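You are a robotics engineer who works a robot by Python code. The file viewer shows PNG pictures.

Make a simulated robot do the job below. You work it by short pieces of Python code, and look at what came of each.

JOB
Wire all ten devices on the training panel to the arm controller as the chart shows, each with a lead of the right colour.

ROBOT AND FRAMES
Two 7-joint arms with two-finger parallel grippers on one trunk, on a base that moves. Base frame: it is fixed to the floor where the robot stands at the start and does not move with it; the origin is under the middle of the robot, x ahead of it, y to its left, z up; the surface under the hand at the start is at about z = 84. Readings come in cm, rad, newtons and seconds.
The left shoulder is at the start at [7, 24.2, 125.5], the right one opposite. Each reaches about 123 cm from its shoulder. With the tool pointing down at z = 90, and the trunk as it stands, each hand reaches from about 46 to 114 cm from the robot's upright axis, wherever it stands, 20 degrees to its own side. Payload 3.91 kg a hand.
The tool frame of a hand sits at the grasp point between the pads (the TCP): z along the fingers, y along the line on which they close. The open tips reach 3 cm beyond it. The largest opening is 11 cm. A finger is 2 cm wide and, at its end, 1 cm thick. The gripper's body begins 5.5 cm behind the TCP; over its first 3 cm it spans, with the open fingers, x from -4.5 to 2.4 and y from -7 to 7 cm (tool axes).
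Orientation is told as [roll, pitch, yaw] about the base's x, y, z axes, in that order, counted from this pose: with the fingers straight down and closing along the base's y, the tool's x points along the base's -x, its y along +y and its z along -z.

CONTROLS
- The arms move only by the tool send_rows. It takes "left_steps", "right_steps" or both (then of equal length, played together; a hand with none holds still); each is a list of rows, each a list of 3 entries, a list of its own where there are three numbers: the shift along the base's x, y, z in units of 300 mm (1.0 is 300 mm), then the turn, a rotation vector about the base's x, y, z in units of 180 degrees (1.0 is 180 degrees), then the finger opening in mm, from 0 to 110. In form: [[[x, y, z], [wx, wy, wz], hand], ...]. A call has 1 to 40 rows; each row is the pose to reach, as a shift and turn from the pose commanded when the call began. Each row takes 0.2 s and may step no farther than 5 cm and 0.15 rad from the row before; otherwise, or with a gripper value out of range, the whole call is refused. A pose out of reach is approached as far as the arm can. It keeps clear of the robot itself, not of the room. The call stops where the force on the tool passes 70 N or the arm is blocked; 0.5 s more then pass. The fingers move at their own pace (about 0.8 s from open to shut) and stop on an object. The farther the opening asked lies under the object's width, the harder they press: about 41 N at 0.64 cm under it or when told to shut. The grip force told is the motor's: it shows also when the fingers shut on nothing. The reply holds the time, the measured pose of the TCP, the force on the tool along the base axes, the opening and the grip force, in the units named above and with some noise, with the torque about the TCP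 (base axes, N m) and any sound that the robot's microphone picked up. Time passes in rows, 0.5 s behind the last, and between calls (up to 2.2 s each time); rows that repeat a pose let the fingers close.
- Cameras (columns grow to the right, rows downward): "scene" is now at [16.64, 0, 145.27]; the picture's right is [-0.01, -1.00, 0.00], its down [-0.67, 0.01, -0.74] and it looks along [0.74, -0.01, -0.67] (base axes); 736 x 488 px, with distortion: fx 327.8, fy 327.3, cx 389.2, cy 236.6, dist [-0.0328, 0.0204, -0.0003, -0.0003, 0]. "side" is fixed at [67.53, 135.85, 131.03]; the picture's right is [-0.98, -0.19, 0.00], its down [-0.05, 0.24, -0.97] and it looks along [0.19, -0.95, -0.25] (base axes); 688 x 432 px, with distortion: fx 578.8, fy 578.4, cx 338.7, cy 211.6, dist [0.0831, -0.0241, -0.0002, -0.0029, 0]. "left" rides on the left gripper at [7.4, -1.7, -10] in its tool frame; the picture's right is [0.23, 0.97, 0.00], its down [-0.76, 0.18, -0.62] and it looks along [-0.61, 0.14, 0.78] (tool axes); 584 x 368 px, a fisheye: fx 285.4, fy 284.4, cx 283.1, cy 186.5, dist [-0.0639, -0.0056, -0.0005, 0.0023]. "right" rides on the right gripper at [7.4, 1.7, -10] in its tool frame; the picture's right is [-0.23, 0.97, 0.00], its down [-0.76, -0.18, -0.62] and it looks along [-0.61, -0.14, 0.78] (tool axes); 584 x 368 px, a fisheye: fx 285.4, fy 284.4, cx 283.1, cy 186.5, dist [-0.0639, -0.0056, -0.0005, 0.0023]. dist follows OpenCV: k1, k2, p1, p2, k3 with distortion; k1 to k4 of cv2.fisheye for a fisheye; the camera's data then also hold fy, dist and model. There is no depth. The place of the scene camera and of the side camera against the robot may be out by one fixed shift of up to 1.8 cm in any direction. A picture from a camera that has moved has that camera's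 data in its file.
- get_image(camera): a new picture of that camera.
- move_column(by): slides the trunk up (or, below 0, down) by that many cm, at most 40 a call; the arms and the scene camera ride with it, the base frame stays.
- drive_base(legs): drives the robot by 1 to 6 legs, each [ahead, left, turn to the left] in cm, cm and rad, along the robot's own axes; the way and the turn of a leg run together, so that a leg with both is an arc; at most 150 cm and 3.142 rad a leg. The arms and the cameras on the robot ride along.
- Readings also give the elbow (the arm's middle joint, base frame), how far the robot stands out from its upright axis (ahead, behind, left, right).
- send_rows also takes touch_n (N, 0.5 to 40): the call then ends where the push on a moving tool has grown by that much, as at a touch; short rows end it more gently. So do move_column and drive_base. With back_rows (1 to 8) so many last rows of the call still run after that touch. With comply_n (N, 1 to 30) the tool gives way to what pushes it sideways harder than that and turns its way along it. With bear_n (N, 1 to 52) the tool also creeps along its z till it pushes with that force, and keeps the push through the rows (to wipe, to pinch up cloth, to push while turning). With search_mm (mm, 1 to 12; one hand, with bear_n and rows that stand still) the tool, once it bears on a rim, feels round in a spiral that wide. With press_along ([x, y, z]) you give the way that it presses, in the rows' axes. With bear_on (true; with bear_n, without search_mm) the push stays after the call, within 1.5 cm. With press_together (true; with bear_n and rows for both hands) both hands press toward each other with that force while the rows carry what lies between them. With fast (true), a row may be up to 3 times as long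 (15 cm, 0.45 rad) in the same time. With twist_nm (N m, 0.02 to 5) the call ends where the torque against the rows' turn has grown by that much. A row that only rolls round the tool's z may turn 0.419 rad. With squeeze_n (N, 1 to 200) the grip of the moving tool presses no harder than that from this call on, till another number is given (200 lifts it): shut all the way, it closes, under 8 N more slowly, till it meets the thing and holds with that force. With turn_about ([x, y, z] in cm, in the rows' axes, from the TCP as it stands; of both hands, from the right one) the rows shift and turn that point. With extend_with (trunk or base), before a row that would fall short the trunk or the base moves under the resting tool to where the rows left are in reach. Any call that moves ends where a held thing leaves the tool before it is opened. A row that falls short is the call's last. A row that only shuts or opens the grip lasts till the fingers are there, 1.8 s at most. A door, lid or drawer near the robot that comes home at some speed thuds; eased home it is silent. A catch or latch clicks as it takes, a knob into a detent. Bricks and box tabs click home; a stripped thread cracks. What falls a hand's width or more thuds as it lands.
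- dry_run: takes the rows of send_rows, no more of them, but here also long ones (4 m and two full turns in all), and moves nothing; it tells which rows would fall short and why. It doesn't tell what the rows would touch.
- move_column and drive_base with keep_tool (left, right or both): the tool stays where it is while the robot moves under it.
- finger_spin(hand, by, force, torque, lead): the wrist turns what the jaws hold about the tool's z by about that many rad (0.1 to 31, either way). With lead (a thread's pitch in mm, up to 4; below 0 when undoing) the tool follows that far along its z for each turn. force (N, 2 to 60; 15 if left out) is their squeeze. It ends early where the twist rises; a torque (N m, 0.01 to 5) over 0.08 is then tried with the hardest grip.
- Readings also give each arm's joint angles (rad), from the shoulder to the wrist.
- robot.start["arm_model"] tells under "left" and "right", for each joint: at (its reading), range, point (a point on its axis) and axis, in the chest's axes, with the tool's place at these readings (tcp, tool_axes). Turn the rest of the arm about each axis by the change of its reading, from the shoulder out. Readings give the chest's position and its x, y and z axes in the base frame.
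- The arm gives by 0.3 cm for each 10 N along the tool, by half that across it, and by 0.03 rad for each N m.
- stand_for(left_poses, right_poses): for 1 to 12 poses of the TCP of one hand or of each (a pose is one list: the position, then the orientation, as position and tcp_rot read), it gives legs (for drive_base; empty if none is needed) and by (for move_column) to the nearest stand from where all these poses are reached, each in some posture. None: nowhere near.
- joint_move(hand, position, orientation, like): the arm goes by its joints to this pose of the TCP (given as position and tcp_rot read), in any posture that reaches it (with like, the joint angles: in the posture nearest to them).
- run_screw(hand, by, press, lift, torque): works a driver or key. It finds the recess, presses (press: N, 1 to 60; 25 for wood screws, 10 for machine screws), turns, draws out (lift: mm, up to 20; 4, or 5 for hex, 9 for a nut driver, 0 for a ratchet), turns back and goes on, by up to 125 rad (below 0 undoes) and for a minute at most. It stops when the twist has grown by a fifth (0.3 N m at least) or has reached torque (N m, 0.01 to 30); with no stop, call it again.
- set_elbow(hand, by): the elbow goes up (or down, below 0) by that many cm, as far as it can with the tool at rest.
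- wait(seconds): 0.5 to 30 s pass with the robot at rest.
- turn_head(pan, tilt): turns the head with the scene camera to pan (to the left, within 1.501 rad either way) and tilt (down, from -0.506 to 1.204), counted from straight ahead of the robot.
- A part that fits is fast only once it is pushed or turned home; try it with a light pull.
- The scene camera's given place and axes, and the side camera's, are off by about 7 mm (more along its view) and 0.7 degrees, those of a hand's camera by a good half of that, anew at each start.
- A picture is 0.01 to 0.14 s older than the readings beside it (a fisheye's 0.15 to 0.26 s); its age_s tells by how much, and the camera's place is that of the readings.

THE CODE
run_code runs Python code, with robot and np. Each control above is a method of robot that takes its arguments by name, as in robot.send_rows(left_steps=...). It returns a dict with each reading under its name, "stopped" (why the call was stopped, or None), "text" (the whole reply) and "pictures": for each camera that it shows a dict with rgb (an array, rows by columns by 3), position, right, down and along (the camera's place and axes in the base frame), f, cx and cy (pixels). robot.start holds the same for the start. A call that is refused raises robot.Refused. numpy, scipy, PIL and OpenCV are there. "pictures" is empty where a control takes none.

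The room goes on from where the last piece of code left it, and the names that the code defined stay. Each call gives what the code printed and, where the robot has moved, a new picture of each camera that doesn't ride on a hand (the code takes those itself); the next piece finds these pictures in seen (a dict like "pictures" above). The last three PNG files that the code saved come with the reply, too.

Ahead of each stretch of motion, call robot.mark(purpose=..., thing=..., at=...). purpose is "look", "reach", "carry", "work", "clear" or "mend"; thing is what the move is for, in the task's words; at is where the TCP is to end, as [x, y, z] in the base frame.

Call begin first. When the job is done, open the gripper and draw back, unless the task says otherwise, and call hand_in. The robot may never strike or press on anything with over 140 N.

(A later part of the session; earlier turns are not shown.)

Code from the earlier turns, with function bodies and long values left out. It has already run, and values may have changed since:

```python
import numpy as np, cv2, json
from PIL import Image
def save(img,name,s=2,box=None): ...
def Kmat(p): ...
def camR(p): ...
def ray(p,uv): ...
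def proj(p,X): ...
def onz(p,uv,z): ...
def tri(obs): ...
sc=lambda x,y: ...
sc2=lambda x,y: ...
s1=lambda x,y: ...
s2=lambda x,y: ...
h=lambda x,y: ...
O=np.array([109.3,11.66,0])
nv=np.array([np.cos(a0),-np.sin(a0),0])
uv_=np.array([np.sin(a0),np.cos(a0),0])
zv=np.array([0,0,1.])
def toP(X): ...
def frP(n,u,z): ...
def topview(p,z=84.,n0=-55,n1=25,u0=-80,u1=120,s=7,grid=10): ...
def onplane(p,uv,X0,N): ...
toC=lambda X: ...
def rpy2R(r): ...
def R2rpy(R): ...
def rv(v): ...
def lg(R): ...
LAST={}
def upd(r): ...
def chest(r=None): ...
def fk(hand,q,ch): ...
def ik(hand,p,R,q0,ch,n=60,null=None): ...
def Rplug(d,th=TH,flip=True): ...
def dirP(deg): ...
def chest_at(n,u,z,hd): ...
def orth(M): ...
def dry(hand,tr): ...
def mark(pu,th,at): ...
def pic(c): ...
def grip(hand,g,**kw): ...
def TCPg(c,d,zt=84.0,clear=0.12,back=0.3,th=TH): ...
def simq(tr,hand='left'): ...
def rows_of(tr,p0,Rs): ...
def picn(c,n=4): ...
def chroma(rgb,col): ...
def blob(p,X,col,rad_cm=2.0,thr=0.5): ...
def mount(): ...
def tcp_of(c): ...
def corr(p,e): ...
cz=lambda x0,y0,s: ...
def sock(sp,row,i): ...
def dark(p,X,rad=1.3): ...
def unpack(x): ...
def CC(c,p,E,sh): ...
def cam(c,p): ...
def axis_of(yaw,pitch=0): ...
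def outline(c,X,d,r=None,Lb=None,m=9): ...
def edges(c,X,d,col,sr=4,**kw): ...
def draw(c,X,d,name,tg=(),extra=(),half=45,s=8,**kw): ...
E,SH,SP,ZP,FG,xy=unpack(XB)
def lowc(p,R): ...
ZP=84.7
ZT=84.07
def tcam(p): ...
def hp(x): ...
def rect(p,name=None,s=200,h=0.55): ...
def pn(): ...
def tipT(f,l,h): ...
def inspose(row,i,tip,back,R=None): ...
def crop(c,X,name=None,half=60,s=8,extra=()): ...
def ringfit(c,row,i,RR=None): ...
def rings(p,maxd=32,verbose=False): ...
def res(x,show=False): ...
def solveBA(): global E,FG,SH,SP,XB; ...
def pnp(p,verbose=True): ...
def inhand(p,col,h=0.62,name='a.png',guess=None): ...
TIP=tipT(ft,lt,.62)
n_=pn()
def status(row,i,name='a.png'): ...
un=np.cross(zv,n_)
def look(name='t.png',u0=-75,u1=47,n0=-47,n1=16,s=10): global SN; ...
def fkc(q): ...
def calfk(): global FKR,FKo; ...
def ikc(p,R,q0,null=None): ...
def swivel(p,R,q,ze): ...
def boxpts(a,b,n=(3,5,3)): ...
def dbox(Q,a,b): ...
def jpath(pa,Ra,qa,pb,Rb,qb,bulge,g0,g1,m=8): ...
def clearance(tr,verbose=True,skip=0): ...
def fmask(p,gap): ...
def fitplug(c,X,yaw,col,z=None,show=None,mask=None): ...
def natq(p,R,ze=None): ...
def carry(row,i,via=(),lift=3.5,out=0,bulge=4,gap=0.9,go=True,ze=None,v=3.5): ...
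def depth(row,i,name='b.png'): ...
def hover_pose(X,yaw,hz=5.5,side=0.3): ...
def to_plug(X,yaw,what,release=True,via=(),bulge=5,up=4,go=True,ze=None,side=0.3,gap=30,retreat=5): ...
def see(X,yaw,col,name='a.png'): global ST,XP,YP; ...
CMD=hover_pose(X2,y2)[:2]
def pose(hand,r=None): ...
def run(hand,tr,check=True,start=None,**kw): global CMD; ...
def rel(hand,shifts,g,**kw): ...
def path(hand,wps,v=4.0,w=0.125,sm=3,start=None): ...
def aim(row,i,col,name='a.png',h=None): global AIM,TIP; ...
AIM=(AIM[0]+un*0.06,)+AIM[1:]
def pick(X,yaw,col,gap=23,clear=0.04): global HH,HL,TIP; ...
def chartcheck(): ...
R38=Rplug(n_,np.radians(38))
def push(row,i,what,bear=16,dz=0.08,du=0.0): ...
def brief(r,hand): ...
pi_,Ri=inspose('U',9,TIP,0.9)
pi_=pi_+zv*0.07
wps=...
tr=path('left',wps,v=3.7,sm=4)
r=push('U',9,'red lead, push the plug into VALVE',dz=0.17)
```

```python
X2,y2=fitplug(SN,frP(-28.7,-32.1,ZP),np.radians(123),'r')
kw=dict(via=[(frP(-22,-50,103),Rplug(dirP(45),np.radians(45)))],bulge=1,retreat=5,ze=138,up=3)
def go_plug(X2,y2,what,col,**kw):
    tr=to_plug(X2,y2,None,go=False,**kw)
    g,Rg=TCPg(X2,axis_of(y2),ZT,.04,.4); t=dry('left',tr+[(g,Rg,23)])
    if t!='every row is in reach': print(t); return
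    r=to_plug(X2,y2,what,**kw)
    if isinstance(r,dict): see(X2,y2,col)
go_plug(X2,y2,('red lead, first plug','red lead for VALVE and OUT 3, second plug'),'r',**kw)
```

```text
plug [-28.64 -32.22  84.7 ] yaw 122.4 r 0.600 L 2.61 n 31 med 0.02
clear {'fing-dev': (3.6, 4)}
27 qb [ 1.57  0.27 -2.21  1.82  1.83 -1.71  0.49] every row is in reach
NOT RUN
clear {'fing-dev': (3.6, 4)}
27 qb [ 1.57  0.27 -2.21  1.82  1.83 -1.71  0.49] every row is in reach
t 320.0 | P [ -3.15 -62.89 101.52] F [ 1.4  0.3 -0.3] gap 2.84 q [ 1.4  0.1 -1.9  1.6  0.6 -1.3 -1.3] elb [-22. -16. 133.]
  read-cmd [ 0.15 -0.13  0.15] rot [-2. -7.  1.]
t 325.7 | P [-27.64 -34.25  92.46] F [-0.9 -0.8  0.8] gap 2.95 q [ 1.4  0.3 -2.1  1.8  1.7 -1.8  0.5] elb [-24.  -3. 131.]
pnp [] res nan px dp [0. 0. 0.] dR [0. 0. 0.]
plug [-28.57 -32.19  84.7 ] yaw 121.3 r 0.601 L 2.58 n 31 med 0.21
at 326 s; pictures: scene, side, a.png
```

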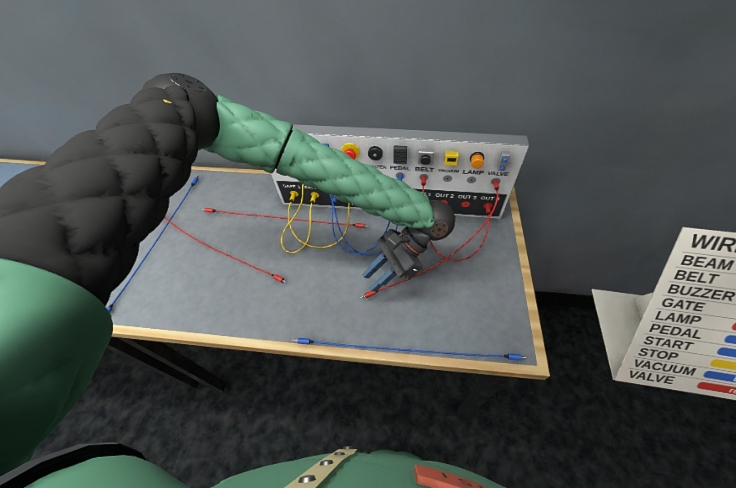

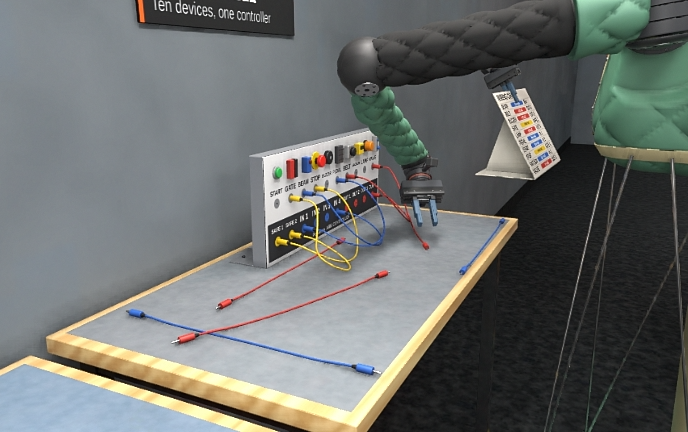

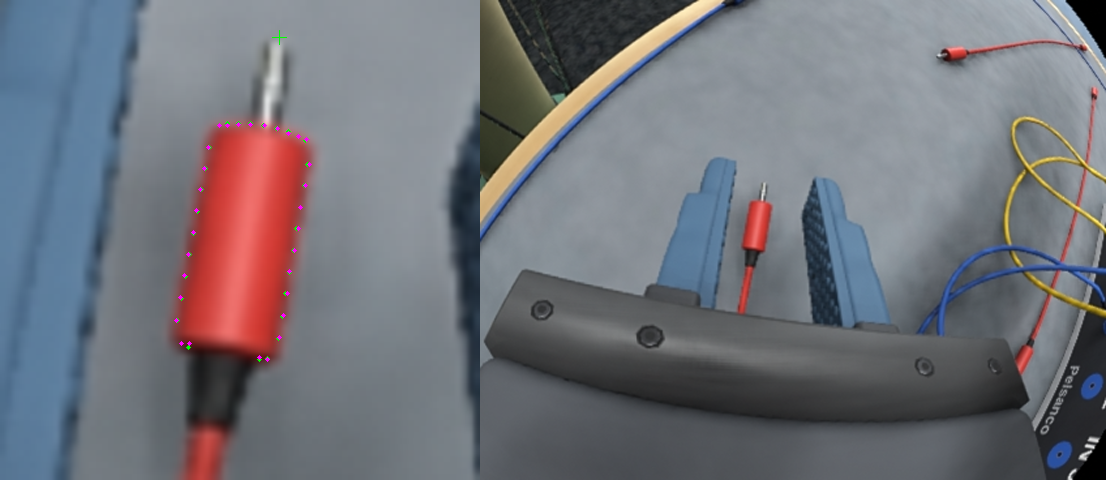

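```python
def aim(row,i,col,name='a.png',h=None):
    global TIP,AIM
    h=HH if h is None else h
    p=picn('left',5); pp,Rp,c2,RG=pnp(p); ft,lt,yw,im=inhand(p,col,h); TIP=tipT(ft,lt,h)
    e=pp+Rp@TIP-sock(SP,row,i); ec=CMD[0]+CMD[1]@TIP-sock(SP,row,i); er=pose('left',LAST)[0]+pose('left',LAST)[1]@TIP-sock(SP,row,i)
    print('tip-socket pnp',toP(O+e),'cmd',toP(O+ec),'read',toP(O+er)); AIM=(.45*e+.25*er+.3*ec,pp,Rp,p)
    Image.fromarray(np.hstack([cv2.resize(im,(260,500)),cv2.resize(p['rgb'][:,60:540],(652,500),interpolation=cv2.INTER_CUBIC)])).save(name)
if pick(XP,YP,'r'):
    mark('carry','red lead, second plug to OUT 3',inspose('L',8,TIP,-1.35)[0])
    r=carry('L',8,via=[(frP(-22,-46,94),Rplug(dirP(50)))],lift=3,bulge=1,ze=134)
    if r: aim('L',8,'r')
```

```text
clear {'body-table': (2.7, 5), 'fing-table': (-0.0, 5)}
  read-cmd [ 0.06 -0.04  0.13] rot [-2. -7. -4.]
t 328.1 | P [-27.52 -33.93  86.85] F [-0.1  0.2 -0.8] gap 1.15 q [ 1.4  0.3 -2.1  1.7  1.6 -1.8  0.5] elb [-25.  -5. 128.]
corner z 84.04 84.15 h 0.6
front arc 2.01 width 1.19 l0 -0.02 yaw -0.2 -> tip f 3.26 l -0.03
clear {'body-table': (2.9, 0), 'fing-panel': (2.6, 25), 'fing-table': (0.1, 0)}
26 qb [ 1.49  0.08 -2.21  1.69  0.46 -1.27 -1.  ]
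  read-cmd [ 0.02 -0.12 -0.12] rot [-4.  4.  1.]
t 333.5 | P [ -5.55 -56.65  91.32] F [ 0.3 -0.  -0.1] gap 1.15 q [ 1.5  0.1 -2.2  1.6  0.5 -1.2 -1. ] elb [-22. -16. 134.]
pnp ['U9', 'L6', 'L7', 'L8', 'L9'] res 0.14 px dp [-0.25 -0.02  0.02] dR [1.28 1.07 1.22]
front arc 1.97 width 1.18 l0 0.01 yaw 0.5 -> tip f 3.22 l 0.02
tip-socket pnp [-0.99 -0.08 -0.13] cmd [-0.94  0.05  0.  ] read [-0.93 -0.08 -0.13]
at 334 s; pictures: scene, side, a.png
```

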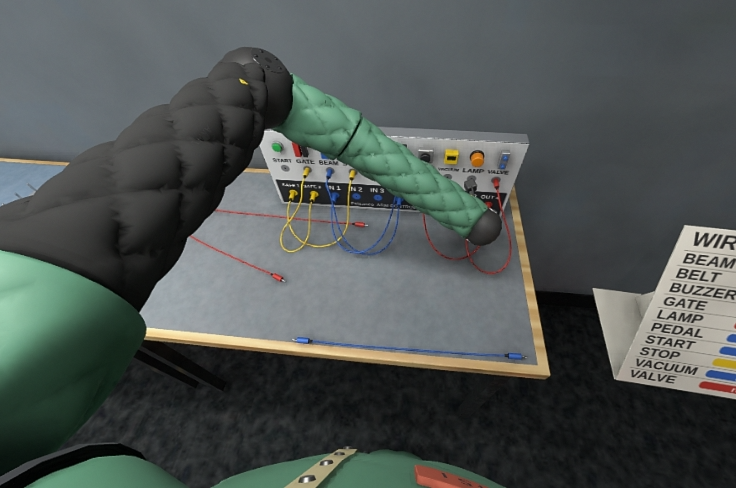

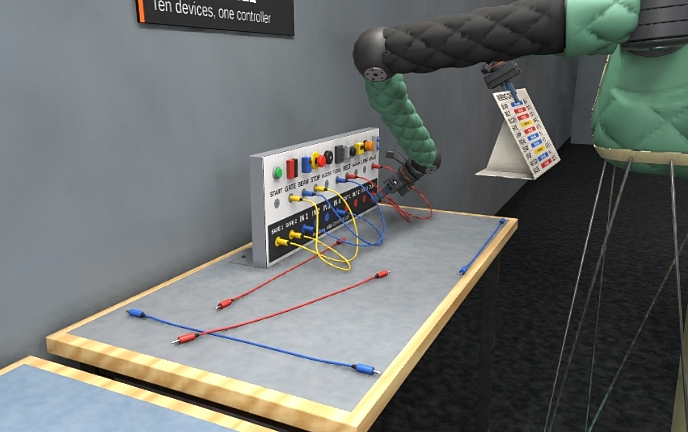

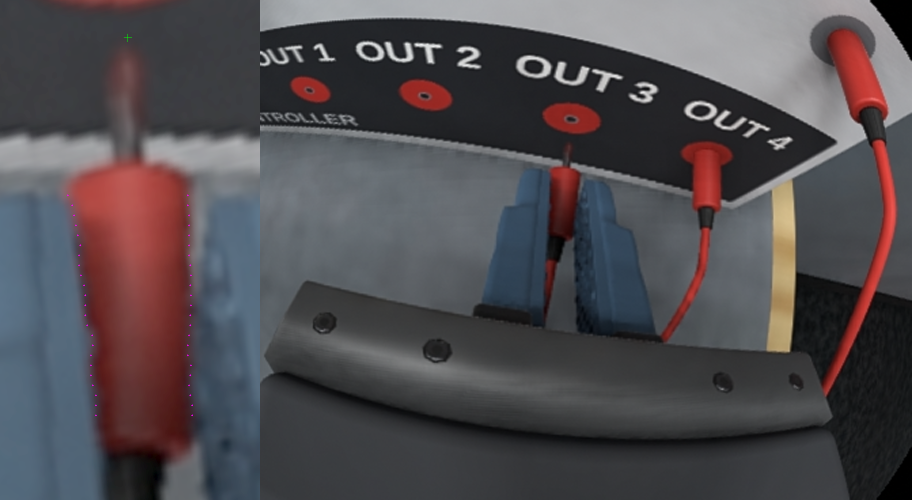

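```python
r=push('L',8,'red lead, push the plug into OUT 3',dz=0.1,du=0.04)
look('a.png',s=9)
```

```text
read-cmd [ 0.11 -0.16  0.  ] rot [-4.  4.  1.]
t 334.5 | P [ -4.85 -56.6   91.63] F [-0.7 -0.4 -0.7] gap 1.15 q [ 1.5  0.1 -2.2  1.6  0.5 -1.2 -1. ] elb [-22. -16. 134.]
  read-cmd [-0. -0.  0.] rot [0. 0. 0.]
t 339.4 | P [ -2.95 -56.54  91.86] F [-3.1  0.1 -1.3] gap 1.15 q [ 1.5  0.1 -2.2  1.6  0.6 -1.2 -1.1] elb [-22. -15. 134.]
   >> the left tool went since the first touch: [0.72, -0.17, 0.2]
   >> heard: snap
   >> stopped in row 2 (left hand): it sank and bears again, or is held from two sides
tip-socket [1.44 0.05 0.07] 6
  read-cmd [0. 0. 0.] rot [0. 0. 0.]
t 340.9 | P [ -2.94 -56.53  91.87] F [-1.9 -0.4 -4.5] gap 1.15 q [ 1.5  0.1 -2.2  1.6  0.6 -1.1 -1.1] elb [-22. -15. 134.]
   >> stopped in row 5 (left hand): the force on the tool changed by as much as was asked
tip-socket [1.44 0.05 0.07] 6
HOLDS [('L', 0), ('U', 3), ('L', 5), ('U', 2), ('L', 2), ('U', 5), ('L', 9), ('U', 6), ('L', 1), ('U', 1), ('U', 9), ('L', 8)]
at 341 s; pictures: scene, side, b.png, a.png
```

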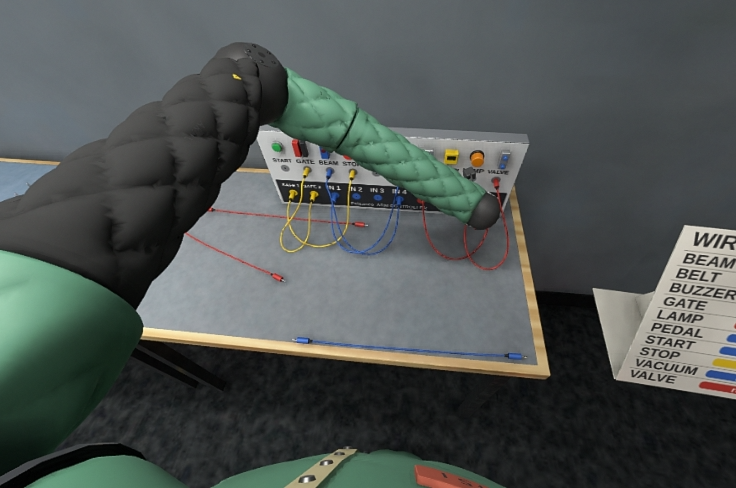

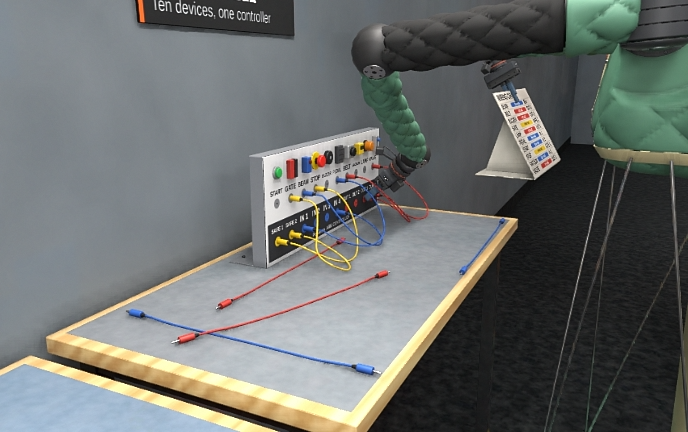

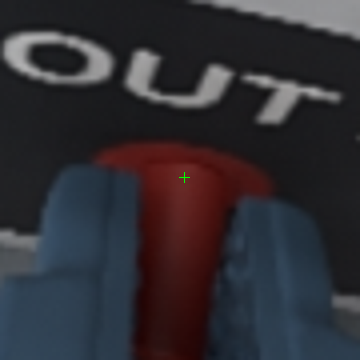

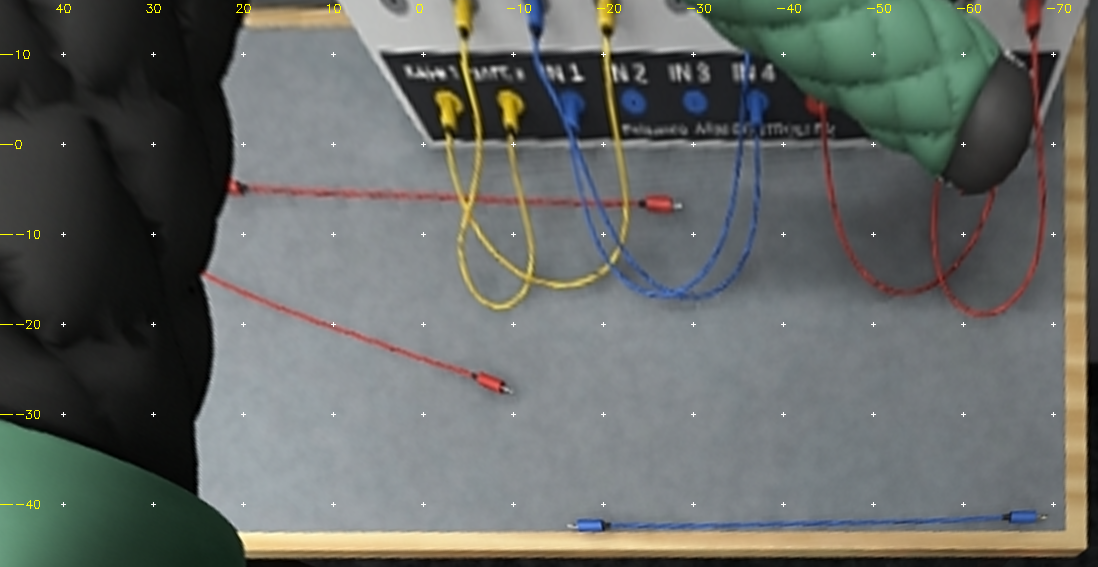

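```python
def natq(p,R,ze=None):
    a=np.degrees(np.arctan2(R[:,2]@uv_,R[:,2]@nv))
    if -150<a<-55: q0=[1.45,.7,-2.1,1.8,-.6,.4,-1.4]
    elif -55<=a<40: q0=[1.5,.7,-2.2,1.8,.3,-.8,-1.1]
    elif 40<=a<130: q0=[1.45,.7,-2.15,1.7,1.0,-1.6,-.4]
    else: q0=[1.3,.9,-2.05,1.75,1.7,-1.6,.5]
    q,e=ikc(p,R,np.array(q0),null=np.array(q0))
    if ze: q=swivel(p,R,q,ze)
    return q
X2,y2=fitplug(SN,frP(-26.4,-7.6,ZP),np.radians(-112),'r')
kw=dict(via=[(frP(-21,-48,101),Rplug(dirP(-15)))],bulge=1,retreat=7,ze=135,up=4)
tr=to_plug(X2,y2,None,go=False,**kw)
g,Rg=TCPg(X2,axis_of(y2),ZT,.04,.4); print(dry('left',tr+[(g,Rg,23)])); simq(tr+[(g,Rg,23)])
for p_,R_,_ in tr[::3]: print(toP(p_),toP(p_-19*R_[:,2]))
```

```text
plug [-26.47  -7.49  84.7 ] yaw -114.4 r 0.600 L 2.59 n 31 med 0.21
clear {}
29 qb [ 1.38  1.24 -1.95  1.85 -0.79  1.05 -1.85] every row is in reach
NOT RUN
every row is in reach
0 [ 1.5   0.09 -2.17  1.58  0.56 -1.13 -1.12] 0.0 [-22.03 -15.86 134.16]
3 [ 1.53  0.11 -2.16  1.68  0.56 -1.2  -1.09] 0.0 [-21.91 -15.01 135.94]
6 [ 1.59  0.18 -2.18  1.9   0.5  -1.26 -1.06] 0.0 [-22.08 -11.46 139.03]
9 [ 1.65  0.32 -2.26  2.15  0.27 -1.21 -1.04] 0.0 [-23.59  -3.84 141.9 ]
12 [ 1.67  0.53 -2.34  2.2  -0.12 -0.87 -1.06] 0.0 [-27.8    6.87 142.5 ]
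15 [ 1.65  0.77 -2.33  2.18 -0.55 -0.45 -1.06] 0.0 [-35.03  17.57 140.9 ]
18 [ 1.26  1.07 -1.84  2.1  -0.98  0.19 -1.12] 0.0 [-48.71  27.84 130.47]
21 [ 1.06  1.19 -1.59  1.98 -0.85  0.7  -1.56] 0.0 [-55.28  30.76 128.73]
24 [ 1.08  1.23 -1.61  1.84 -0.87  1.06 -1.76] 0.0 [-56.82  31.66 129.98]
27 [ 1.05  1.2  -1.63  1.78 -0.89  1.1  -1.83] 0.0 [-56.21  31.2  128.97]
29 [ 1.    1.16 -1.65  1.7  -0.89  1.07 -1.9 ] 0.0 [-54.96  30.04 126.47]
[ -3.19 -56.53  92.06] [-16.87 -56.38 105.24]
[ -6.61 -56.5   94.59] [-20.29 -56.35 107.78]
[-13.01 -53.79  97.89] [-26.82 -52.57 110.88]
[-19.82 -47.92 100.66] [-33.67 -43.29 112.8 ]
[-20.2  -42.88 101.75] [-32.37 -32.69 112.2 ]
[-20.61 -36.63 102.4 ] [-29.49 -22.32 111.2 ]
[-21.94 -28.37 101.52] [-26.26 -12.06 110.27]
[-23.64 -17.98  99.1 ] [-22.8   -2.05 109.42]
[-25.07  -7.84  96.08] [-19.89   6.   108.02]
[-25.35  -5.74  92.57] [-19.35   7.52 104.78]
at 341 s; pictures: scene, side
```

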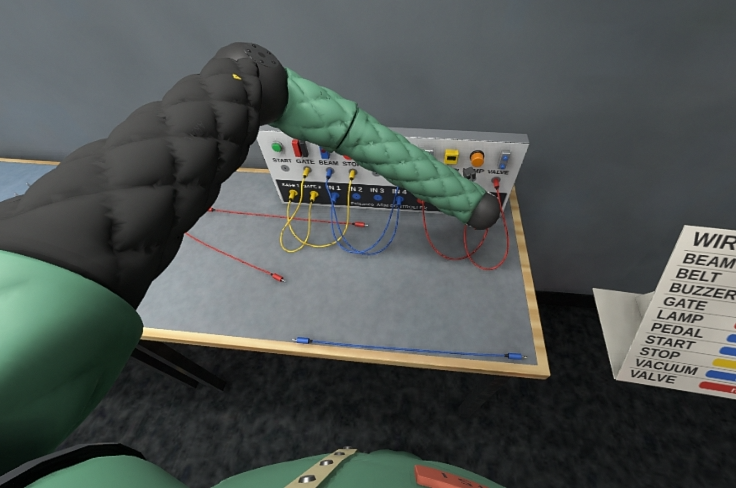

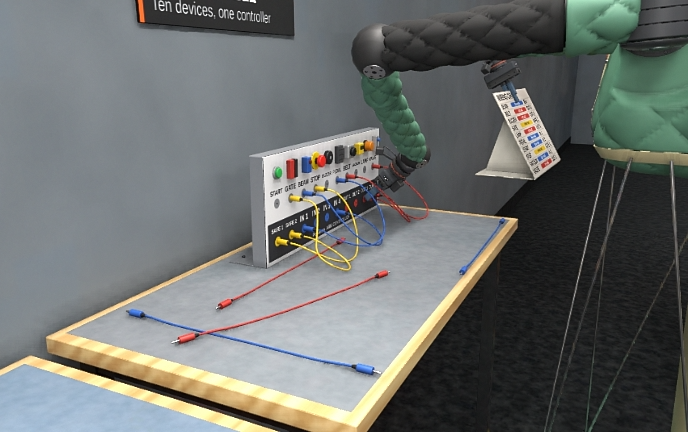

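```python
go_plug(X2,y2,('red lead, second plug','red lead for LAMP and OUT 1, first plug'),'r',**kw)
```

```text
clear {}
29 qb [ 1.38  1.24 -1.95  1.85 -0.79  1.05 -1.85] every row is in reach
NOT RUN
clear {}
29 qb [ 1.38  1.24 -1.95  1.85 -0.79  1.05 -1.85] every row is in reach
t 342.2 | P [ -2.94 -56.46  91.88] F [-0.3 -0.1  0.9] gap 2.85 q [ 1.5  0.1 -2.2  1.6  0.6 -1.2 -1.1] elb [-22. -15. 135.]
  read-cmd [-0.22  0.06 -0.18] rot [-1.  6.  6.]
t 348.4 | P [-25.57  -5.68  92.13] F [-0.3  0.1  0.3] gap 2.95 q [ 1.3  1.2 -1.9  1.8 -0.8  1.  -1.9] elb [-54.  32. 132.]
pnp [] res nan px dp [ 0. -0.  0.] dR [-0. -0.  0.]
plug [-26.28  -7.41  84.7 ] yaw -112.2 r 0.601 L 2.58 n 31 med 0.18
at 348 s; pictures: scene, side, a.png
```

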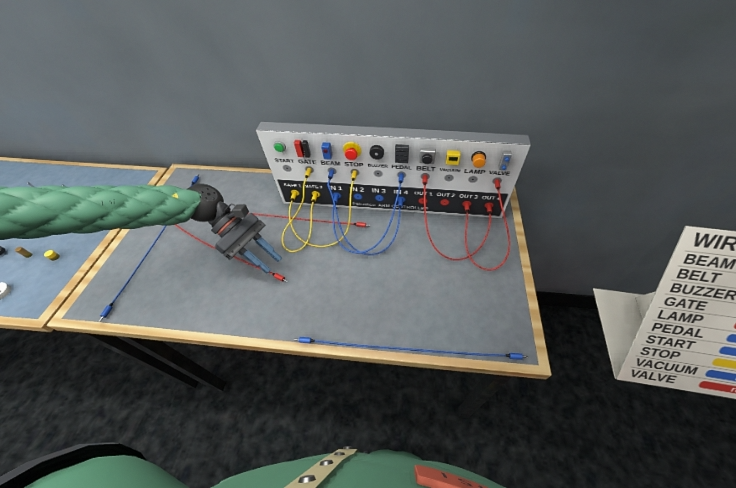

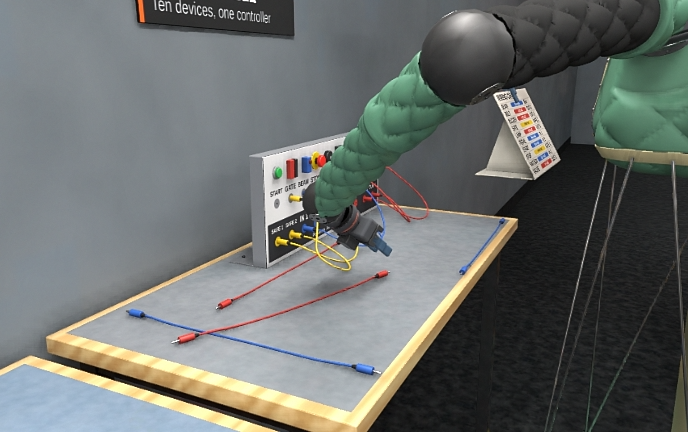

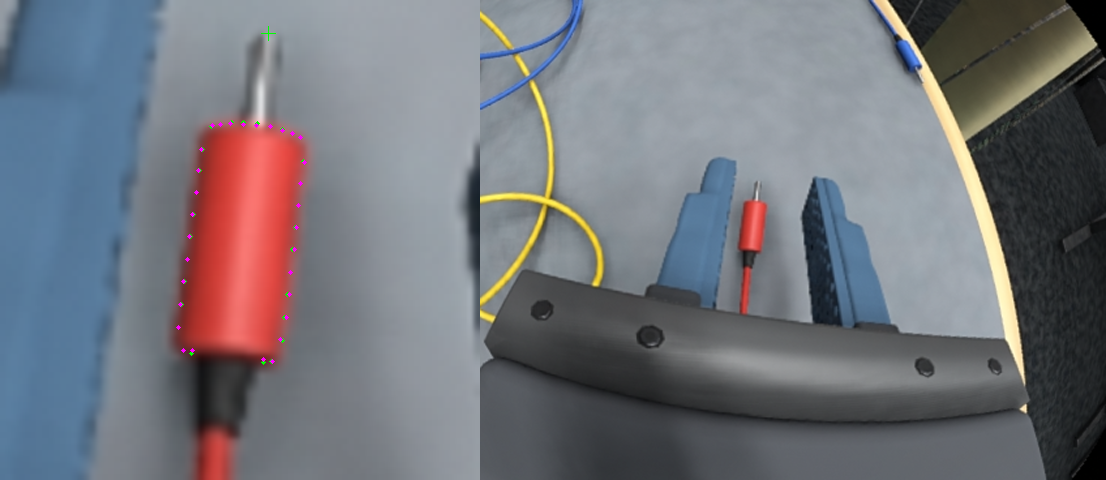

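```python
ok=pick((XP+X2)/2,YP,'r',clear=0.06)
via=[(frP(-35,-28,93),Rplug(dirP(-105))),(frP(-38,-52,95),Rplug(dirP(-80))),(frP(-32,-64,99),Rplug(dirP(-35)))]
tr=carry('U',8,via=via,lift=3,bulge=0,ze=136,go=False,v=3.8); simq(tr)
```

```text
clear {'body-table': (3.0, 5), 'fing-table': (0.2, 5)}
  read-cmd [-0.22  0.06 -0.14] rot [ 3.  8. -0.]
t 350.4 | P [-25.73  -5.56  86.8 ] F [0.2 0.4 0.4] gap 1.14 q [ 1.2  1.2 -1.9  1.7 -0.8  1.  -1.9] elb [-53.  31. 130.]
corner z 84.15 84.11 h 0.57
front arc 1.88 width 1.17 l0 -0.02 yaw 0.2 -> tip f 3.13 l -0.02
clear {'body-table': (3.1, 0), 'fing-panel': (2.5, 35), 'fing-dev': (3.3, 35), 'fing-table': (0.3, 0)}
36 qb [ 1.52  0.16 -2.04  1.79  0.51 -1.36 -1.16]
every row is in reach
0 [ 1.2   1.14 -1.91  1.71 -0.77  0.97 -1.95] 0.0 [-52.75  30.23 129.85]
3 [ 1.23  1.16 -1.92  1.79 -0.81  0.94 -1.87] 0.0 [-53.31  30.72 130.93]
6 [ 1.26  1.13 -1.96  1.96 -0.92  0.75 -1.65] 0.0 [-51.64  29.89 130.96]
9 [ 1.29  1.04 -2.03  2.1  -1.06  0.53 -1.39] 0.0 [-47.5   27.39 130.41]
12 [ 1.37  0.87 -2.15  2.18 -1.25  0.21 -1.01] 0.0 [-40.15  21.87 130.98]
15 [ 1.7   0.35 -2.57  2.23 -0.8  -0.46 -1.  ] 0.0 [-24.82  -0.69 143.82]
18 [ 1.74  0.07 -2.54  2.22 -0.3  -0.76 -1.02] 0.0 [-22.43 -15.55 146.55]
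21 [ 1.75 -0.05 -2.43  2.17  0.07 -1.01 -0.95] 0.0 [-22.69 -22.71 146.92]
24 [ 1.74 -0.09 -2.35  2.08  0.32 -1.17 -0.89] 0.0 [-22.97 -25.15 146.86]
27 [ 1.76 -0.04 -2.33  1.95  0.48 -1.17 -0.88] 0.0 [-22.75 -22.25 147.74]
30 [ 1.75 -0.   -2.32  1.79  0.63 -1.16 -0.9 ] 0.0 [-22.6  -20.35 147.61]
33 [ 1.75  0.   -2.32  1.72  0.67 -1.14 -0.92] 0.0 [-22.55 -20.06 147.32]
35 [ 1.75  0.   -2.32  1.72  0.67 -1.13 -0.93] 0.0 [-22.54 -20.05 147.3 ]
at 350 s; pictures: scene, side
```

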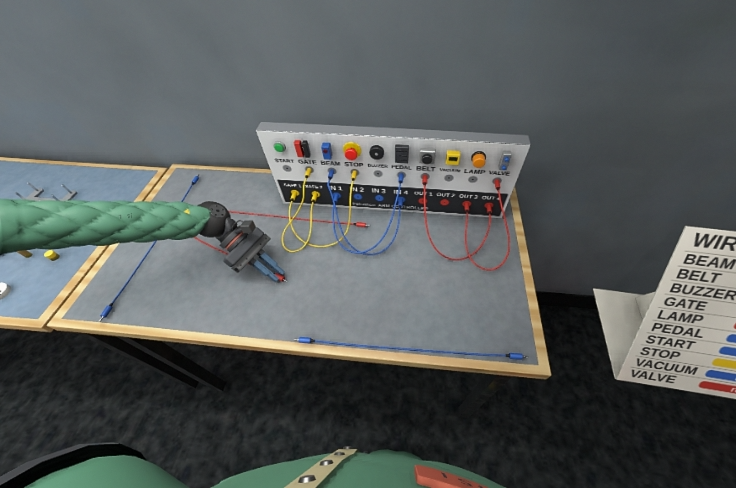

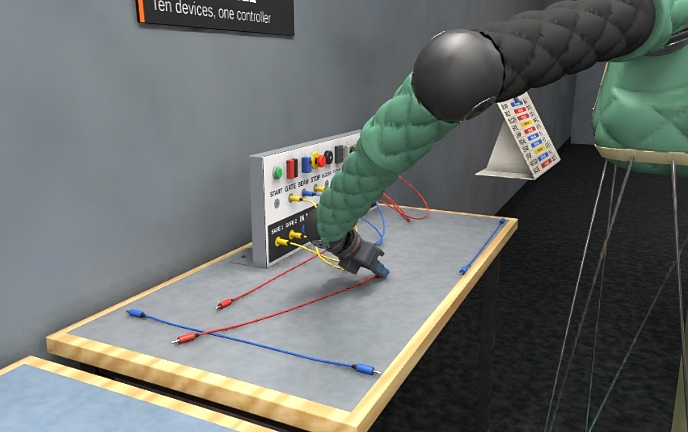

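```python
mark('carry','red lead, first plug to LAMP',inspose('U',8,TIP,-1.35)[0])
r=run('left',tr)
if r: aim('U',8,'r')
```

```text
read-cmd [0.   0.04 0.01] rot [-6. -4. -2.]
t 358.5 | P [ -5.43 -56.49 100.96] F [-0.1  0.7 -1.2] gap 1.14 q [ 1.6  0.2 -2.1  1.8  0.5 -1.3 -1.2] elb [-22. -11. 137.]
pnp ['U5', 'U6', 'U7', 'U8', 'U9', 'L6', 'L7', 'L9'] res 0.08 px dp [-0.07 -0.04 -0.04] dR [0.15 0.07 1.2 ]
front arc 1.88 width 1.16 l0 -0.02 yaw -1.2 -> tip f 3.13 l -0.06
tip-socket pnp [-1.05 -0.03 -0.05] cmd [-0.9  -0.04 -0.  ] read [-0.89 -0.02  0.04]
at 358 s; pictures: scene, side, a.png
```

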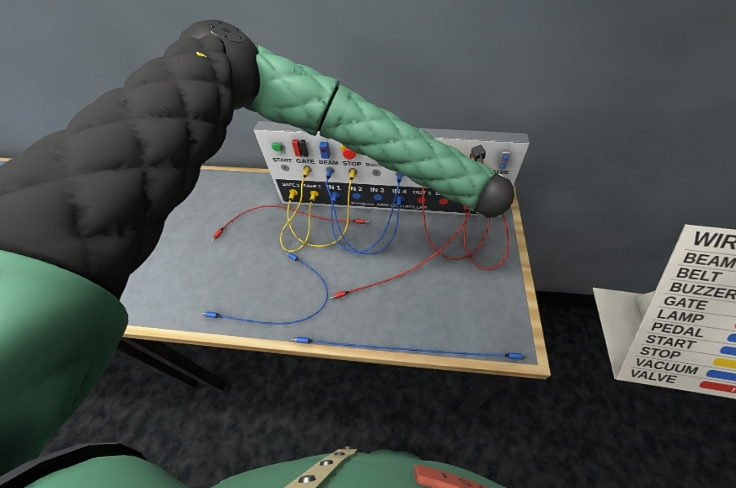

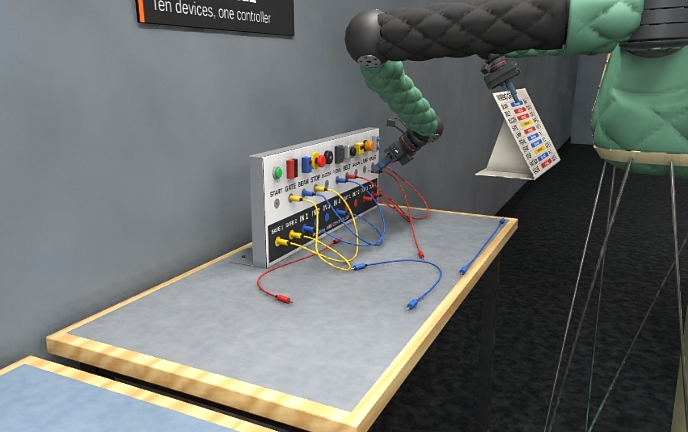

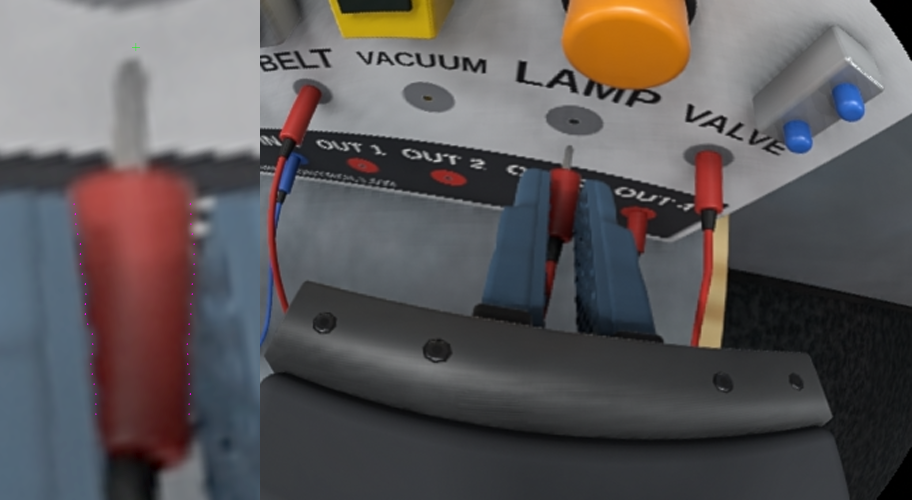

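```python
r=push('U',8,'red lead, push the plug into LAMP',du=-0.03)
look('a.png',u0=-72,u1=32,s=12)
```

```text
read-cmd [-0.02  0.03  0.  ] rot [-6. -4. -2.]
t 359.3 | P [ -4.84 -56.5  101.04] F [-0.4  0.1 -0.8] gap 1.14 q [ 1.6  0.2 -2.1  1.7  0.5 -1.3 -1.2] elb [-22. -11. 137.]
  read-cmd [0. 0. 0.] rot [0. 0. 0.]
t 363.7 | P [ -2.92 -56.72 101.39] F [-4.4  0.3  0.8] gap 1.14 q [ 1.6  0.2 -2.   1.7  0.6 -1.3 -1.2] elb [-22. -12. 137.]
   >> the left tool went since the first touch: [1.31, -0.4, 0.2]
   >> heard: snap
   >> stopped in row 2 (left hand): it sank and bears again, or is held from two sides
tip-socket [ 1.4  -0.02  0.13] 2
  read-cmd [0. 0. 0.] rot [0. 0. 0.]
t 365.4 | P [ -2.93 -56.72 101.39] F [-0.8  1.7 -0.5] gap 1.14 q [ 1.6  0.2 -2.   1.7  0.6 -1.3 -1.2] elb [-22. -12. 137.]
   >> stopped in row 6 (left hand): the force on the tool changed by as much as was asked
tip-socket [ 1.4  -0.02  0.13] 2
HOLDS [('L', 0), ('U', 3), ('L', 5), ('U', 2), ('L', 2), ('U', 5), ('L', 9), ('U', 6), ('L', 1), ('U', 1), ('U', 9), ('L', 8), ('U', 8)]
at 365 s; pictures: scene, side, b.png, a.png
```

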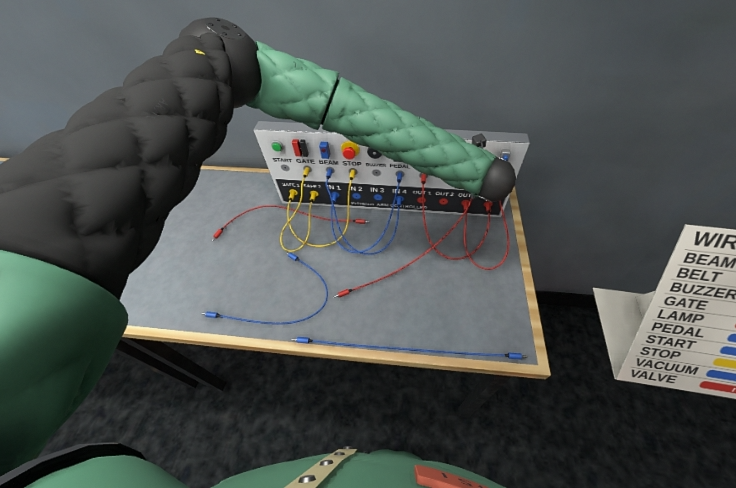

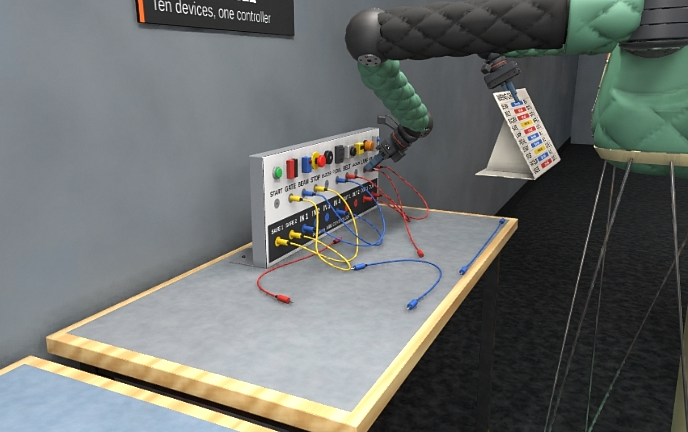

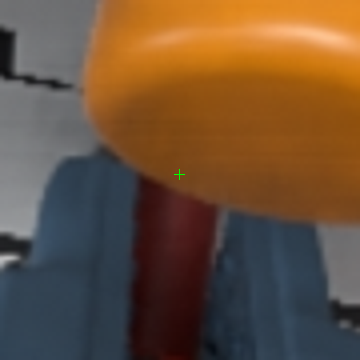

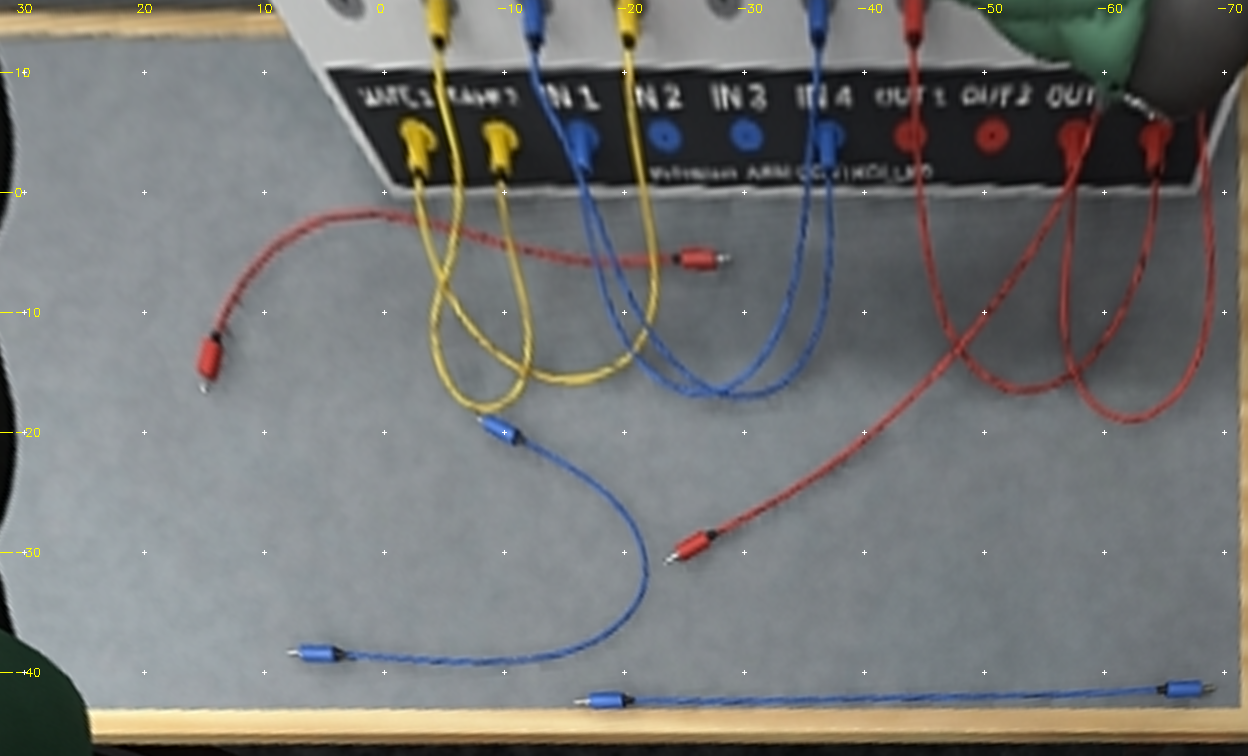

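```python
X2,y2=fitplug(SN,frP(-29.5,-25.6,ZP),np.radians(123),'r')
kw=dict(via=[(frP(-22,-44,104),Rplug(dirP(45),np.radians(45)))],bulge=1,retreat=5,ze=138,up=3)
go_plug(X2,y2,('red lead, first plug','red lead for LAMP and OUT 1, second plug'),'r',**kw)
```

```text
plug [-29.4  -25.68  84.7 ] yaw 120.9 r 0.600 L 2.60 n 31 med 0.03
clear {'fing-dev': (3.3, 4), 'fing-plugs': (3.9, 4)}
26 qb [ 1.57  0.4  -2.22  1.91  1.74 -1.73  0.46] every row is in reach
NOT RUN
clear {'fing-dev': (3.3, 4), 'fing-plugs': (3.9, 4)}
26 qb [ 1.57  0.4  -2.22  1.91  1.74 -1.73  0.46] every row is in reach
t 366.0 | P [ -3.12 -56.51 101.3 ] F [ 0.4  0.3 -0.7] gap 2.83 q [ 1.6  0.2 -2.   1.7  0.6 -1.3 -1.2] elb [-22. -12. 137.]
  read-cmd [-0.22  0.14  0.03] rot [1. 0. 1.]
t 371.8 | P [-28.83 -27.46  92.34] F [-0.3  0.2 -0.3] gap 3.04 q [ 1.5  0.4 -2.1  1.9  1.7 -1.8  0.5] elb [-26.   3. 132.]
pnp [] res nan px dp [ 0. -0.  0.] dR [-0. -0.  0.]
plug [-29.55 -25.54  84.7 ] yaw 119.9 r 0.601 L 2.59 n 31 med 0.21
at 372 s; pictures: scene, side, a.png
```

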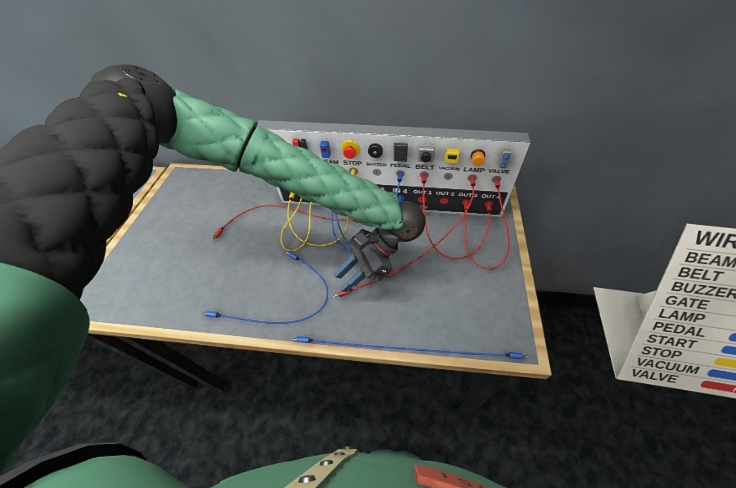

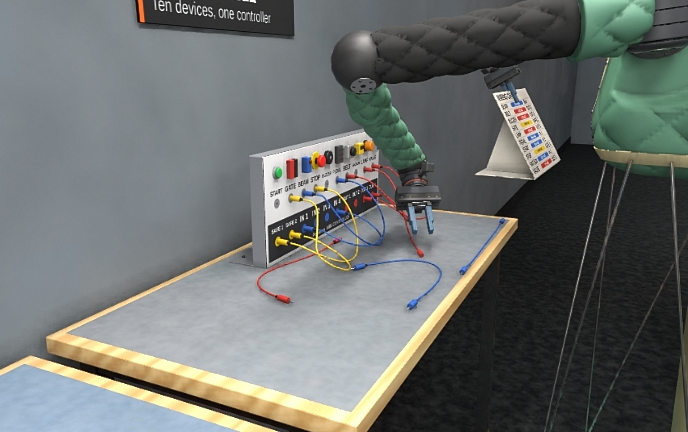

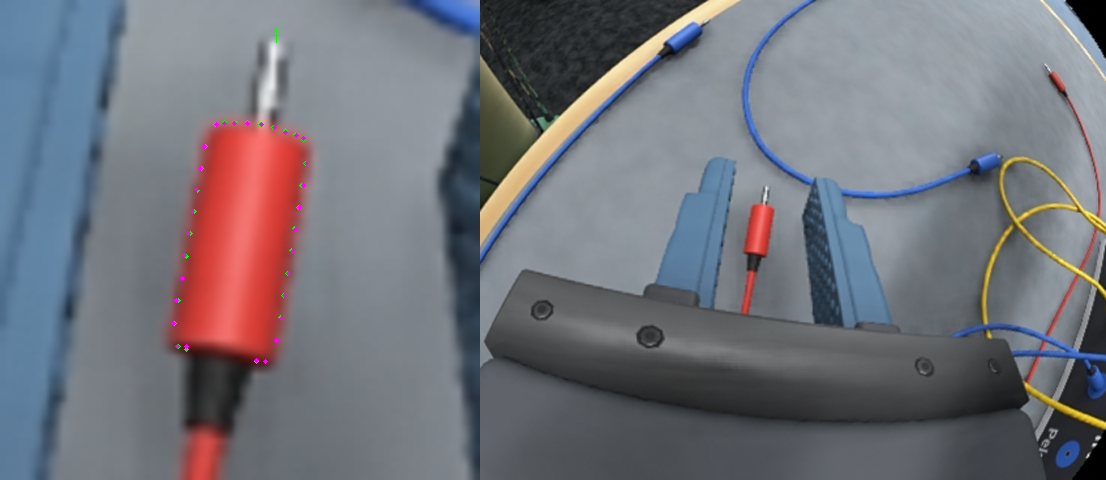

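```python
def low_tail(i,du):
    pi_,Ri=inspose('L',i,TIP,0.9); pi_=pi_+zv*.07
    return [(pi_-n_*13+un*du+zv*.8,Ri,0),(pi_-n_*4+un*du,Ri,0,2.2),(pi_-n_*1.5,Ri,0,1.5),(pi_,Ri,0,1.0)]
if pick((XP+X2)/2,YP,'r'):
    mark('carry','red lead, second plug to OUT 1',inspose('L',6,TIP,-1.35)[0])
    p,R=pose('left')
    wps=[(p+zv*2.5,R,0,1.5),(frP(-26,-35,93),Rplug(dirP(60)),0)]+low_tail(6,2.0)
    tr=path('left',wps,v=3.5,sm=3.5); clearance(tr); print(len(tr))
    r=run('left',tr)
    if r: aim('L',6,'r')
```

```text
clear {'body-table': (2.8, 5), 'fing-table': (0.1, 5)}
  read-cmd [-0.02  0.04 -0.03] rot [7. 1. 4.]
t 373.8 | P [-28.31 -27.45  86.79] F [-0.5 -0.2  0.6] gap 1.1 q [ 1.4  0.4 -2.2  1.8  1.6 -1.8  0.4] elb [-26.   1. 129.]
corner z 84.09 84.11 h 0.6
front arc 1.99 width 1.16 l0 -0.01 yaw -0.4 -> tip f 3.24 l -0.02
clear {'body-table': (3.1, 0), 'fing-panel': (2.6, 29), 'fing-table': (0.3, 0), 'fing-plugs': (3.5, 25)}
30
  read-cmd [-0.04  0.11 -0.07] rot [-3.  4.  2.]
t 380.2 | P [ -5.6  -43.63  91.44] F [-0.6 -1.  -0.5] gap 1.1 q [ 1.5  0.3 -2.2  1.8  0.3 -1.2 -1.1] elb [-25.  -2. 132.]
pnp ['U7', 'L3', 'L4', 'L5', 'L6', 'L7', 'L8', 'L9'] res 0.13 px dp [-0.17 -0.07 -0.03] dR [0.85 0.57 1.36]
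front arc 1.96 width 1.15 l0 -0.00 yaw 0.5 -> tip f 3.21 l 0.01
tip-socket pnp [-1.24  0.17 -0.09] cmd [-0.93  0.03  0.07] read [-0.98  0.14 -0.01]
at 380 s; pictures: scene, side, a.png
```

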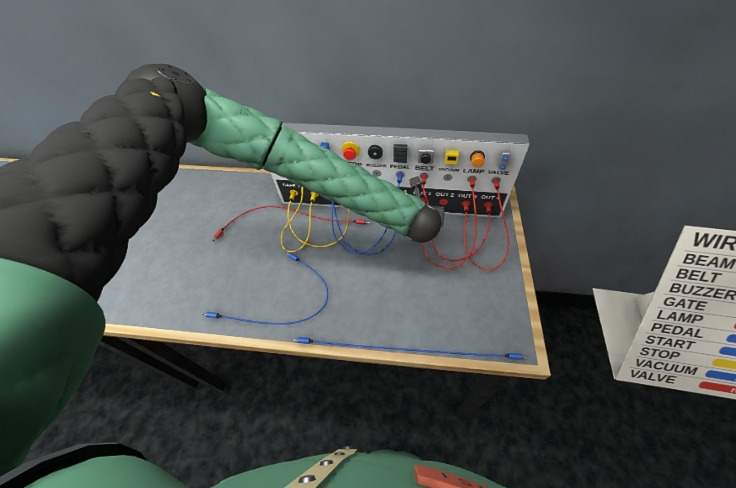

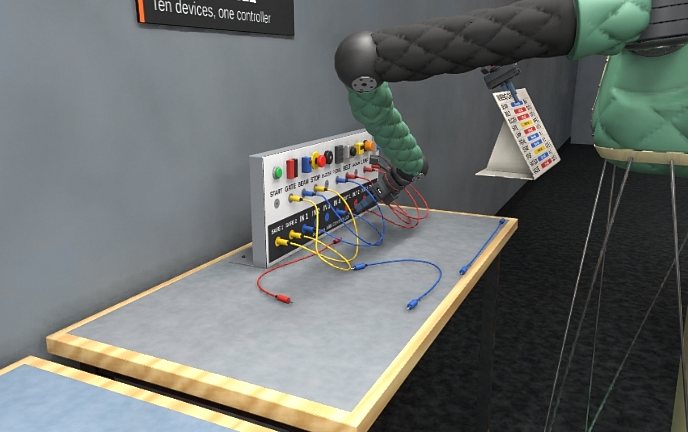

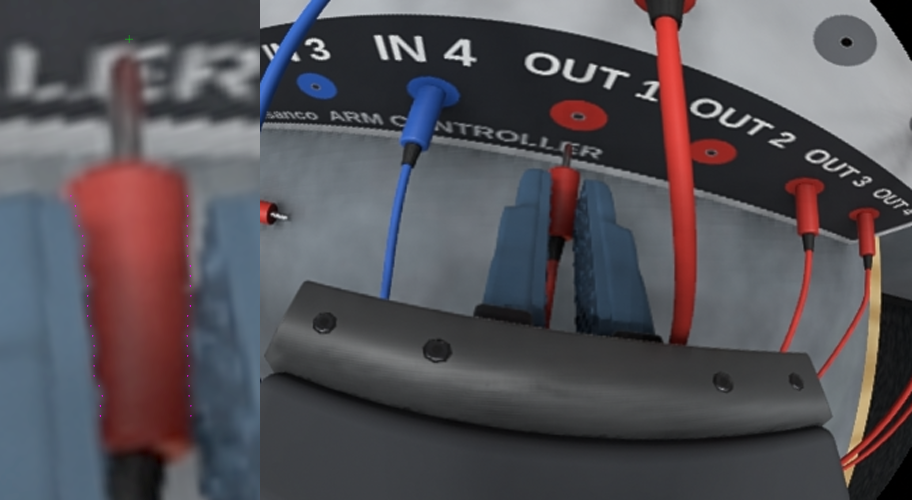

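```python
r=push('L',6,'red lead, push the plug into OUT 1')
look('a.png',u0=-72,u1=32,s=10); chartcheck()
```

```text
read-cmd [-0.17  0.13 -0.08] rot [-3.  4.  2.]
t 381.0 | P [ -4.99 -43.73  91.53] F [-0.2 -0.4 -0.5] gap 1.1 q [ 1.5  0.3 -2.2  1.8  0.3 -1.2 -1.1] elb [-25.  -2. 132.]
  read-cmd [-0. -0.  0.] rot [0. 0. 0.]
t 385.4 | P [ -3.12 -43.81  91.85] F [-4.   2.2  2. ] gap 1.09 q [ 1.5  0.3 -2.1  1.7  0.4 -1.2 -1.2] elb [-24.  -2. 133.]
   >> the left tool went since the first touch: [1.23, -0.37, 0.16]
   >> heard: snap
   >> stopped in row 2 (left hand): it sank and bears again, or is held from two sides
tip-socket [1.42 0.01 0.16] 6
  read-cmd [0. 0. 0.] rot [0. 0. 0.]
t 387.4 | P [ -3.14 -43.8   91.84] F [ 0.2  0.9 -1.5] gap 1.09 q [ 1.5  0.3 -2.1  1.7  0.4 -1.2 -1.2] elb [-24.  -2. 133.]
   >> stopped in row 7 (left hand): the force on the tool changed by as much as was asked
tip-socket [1.42 0.01 0.16] 6
HOLDS [('L', 0), ('U', 3), ('L', 5), ('U', 2), ('L', 2), ('U', 5), ('L', 9), ('U', 6), ('L', 1), ('U', 1), ('U', 9), ('L', 8), ('U', 8), ('L', 6)]
chart shift px [(0.0, 0.0, 1.0), (0.0, 0.25, 1.0), (0.0, 0.0, 1.0)] gap 0.27
at 387 s; pictures: scene, side, b.png, a.png
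```

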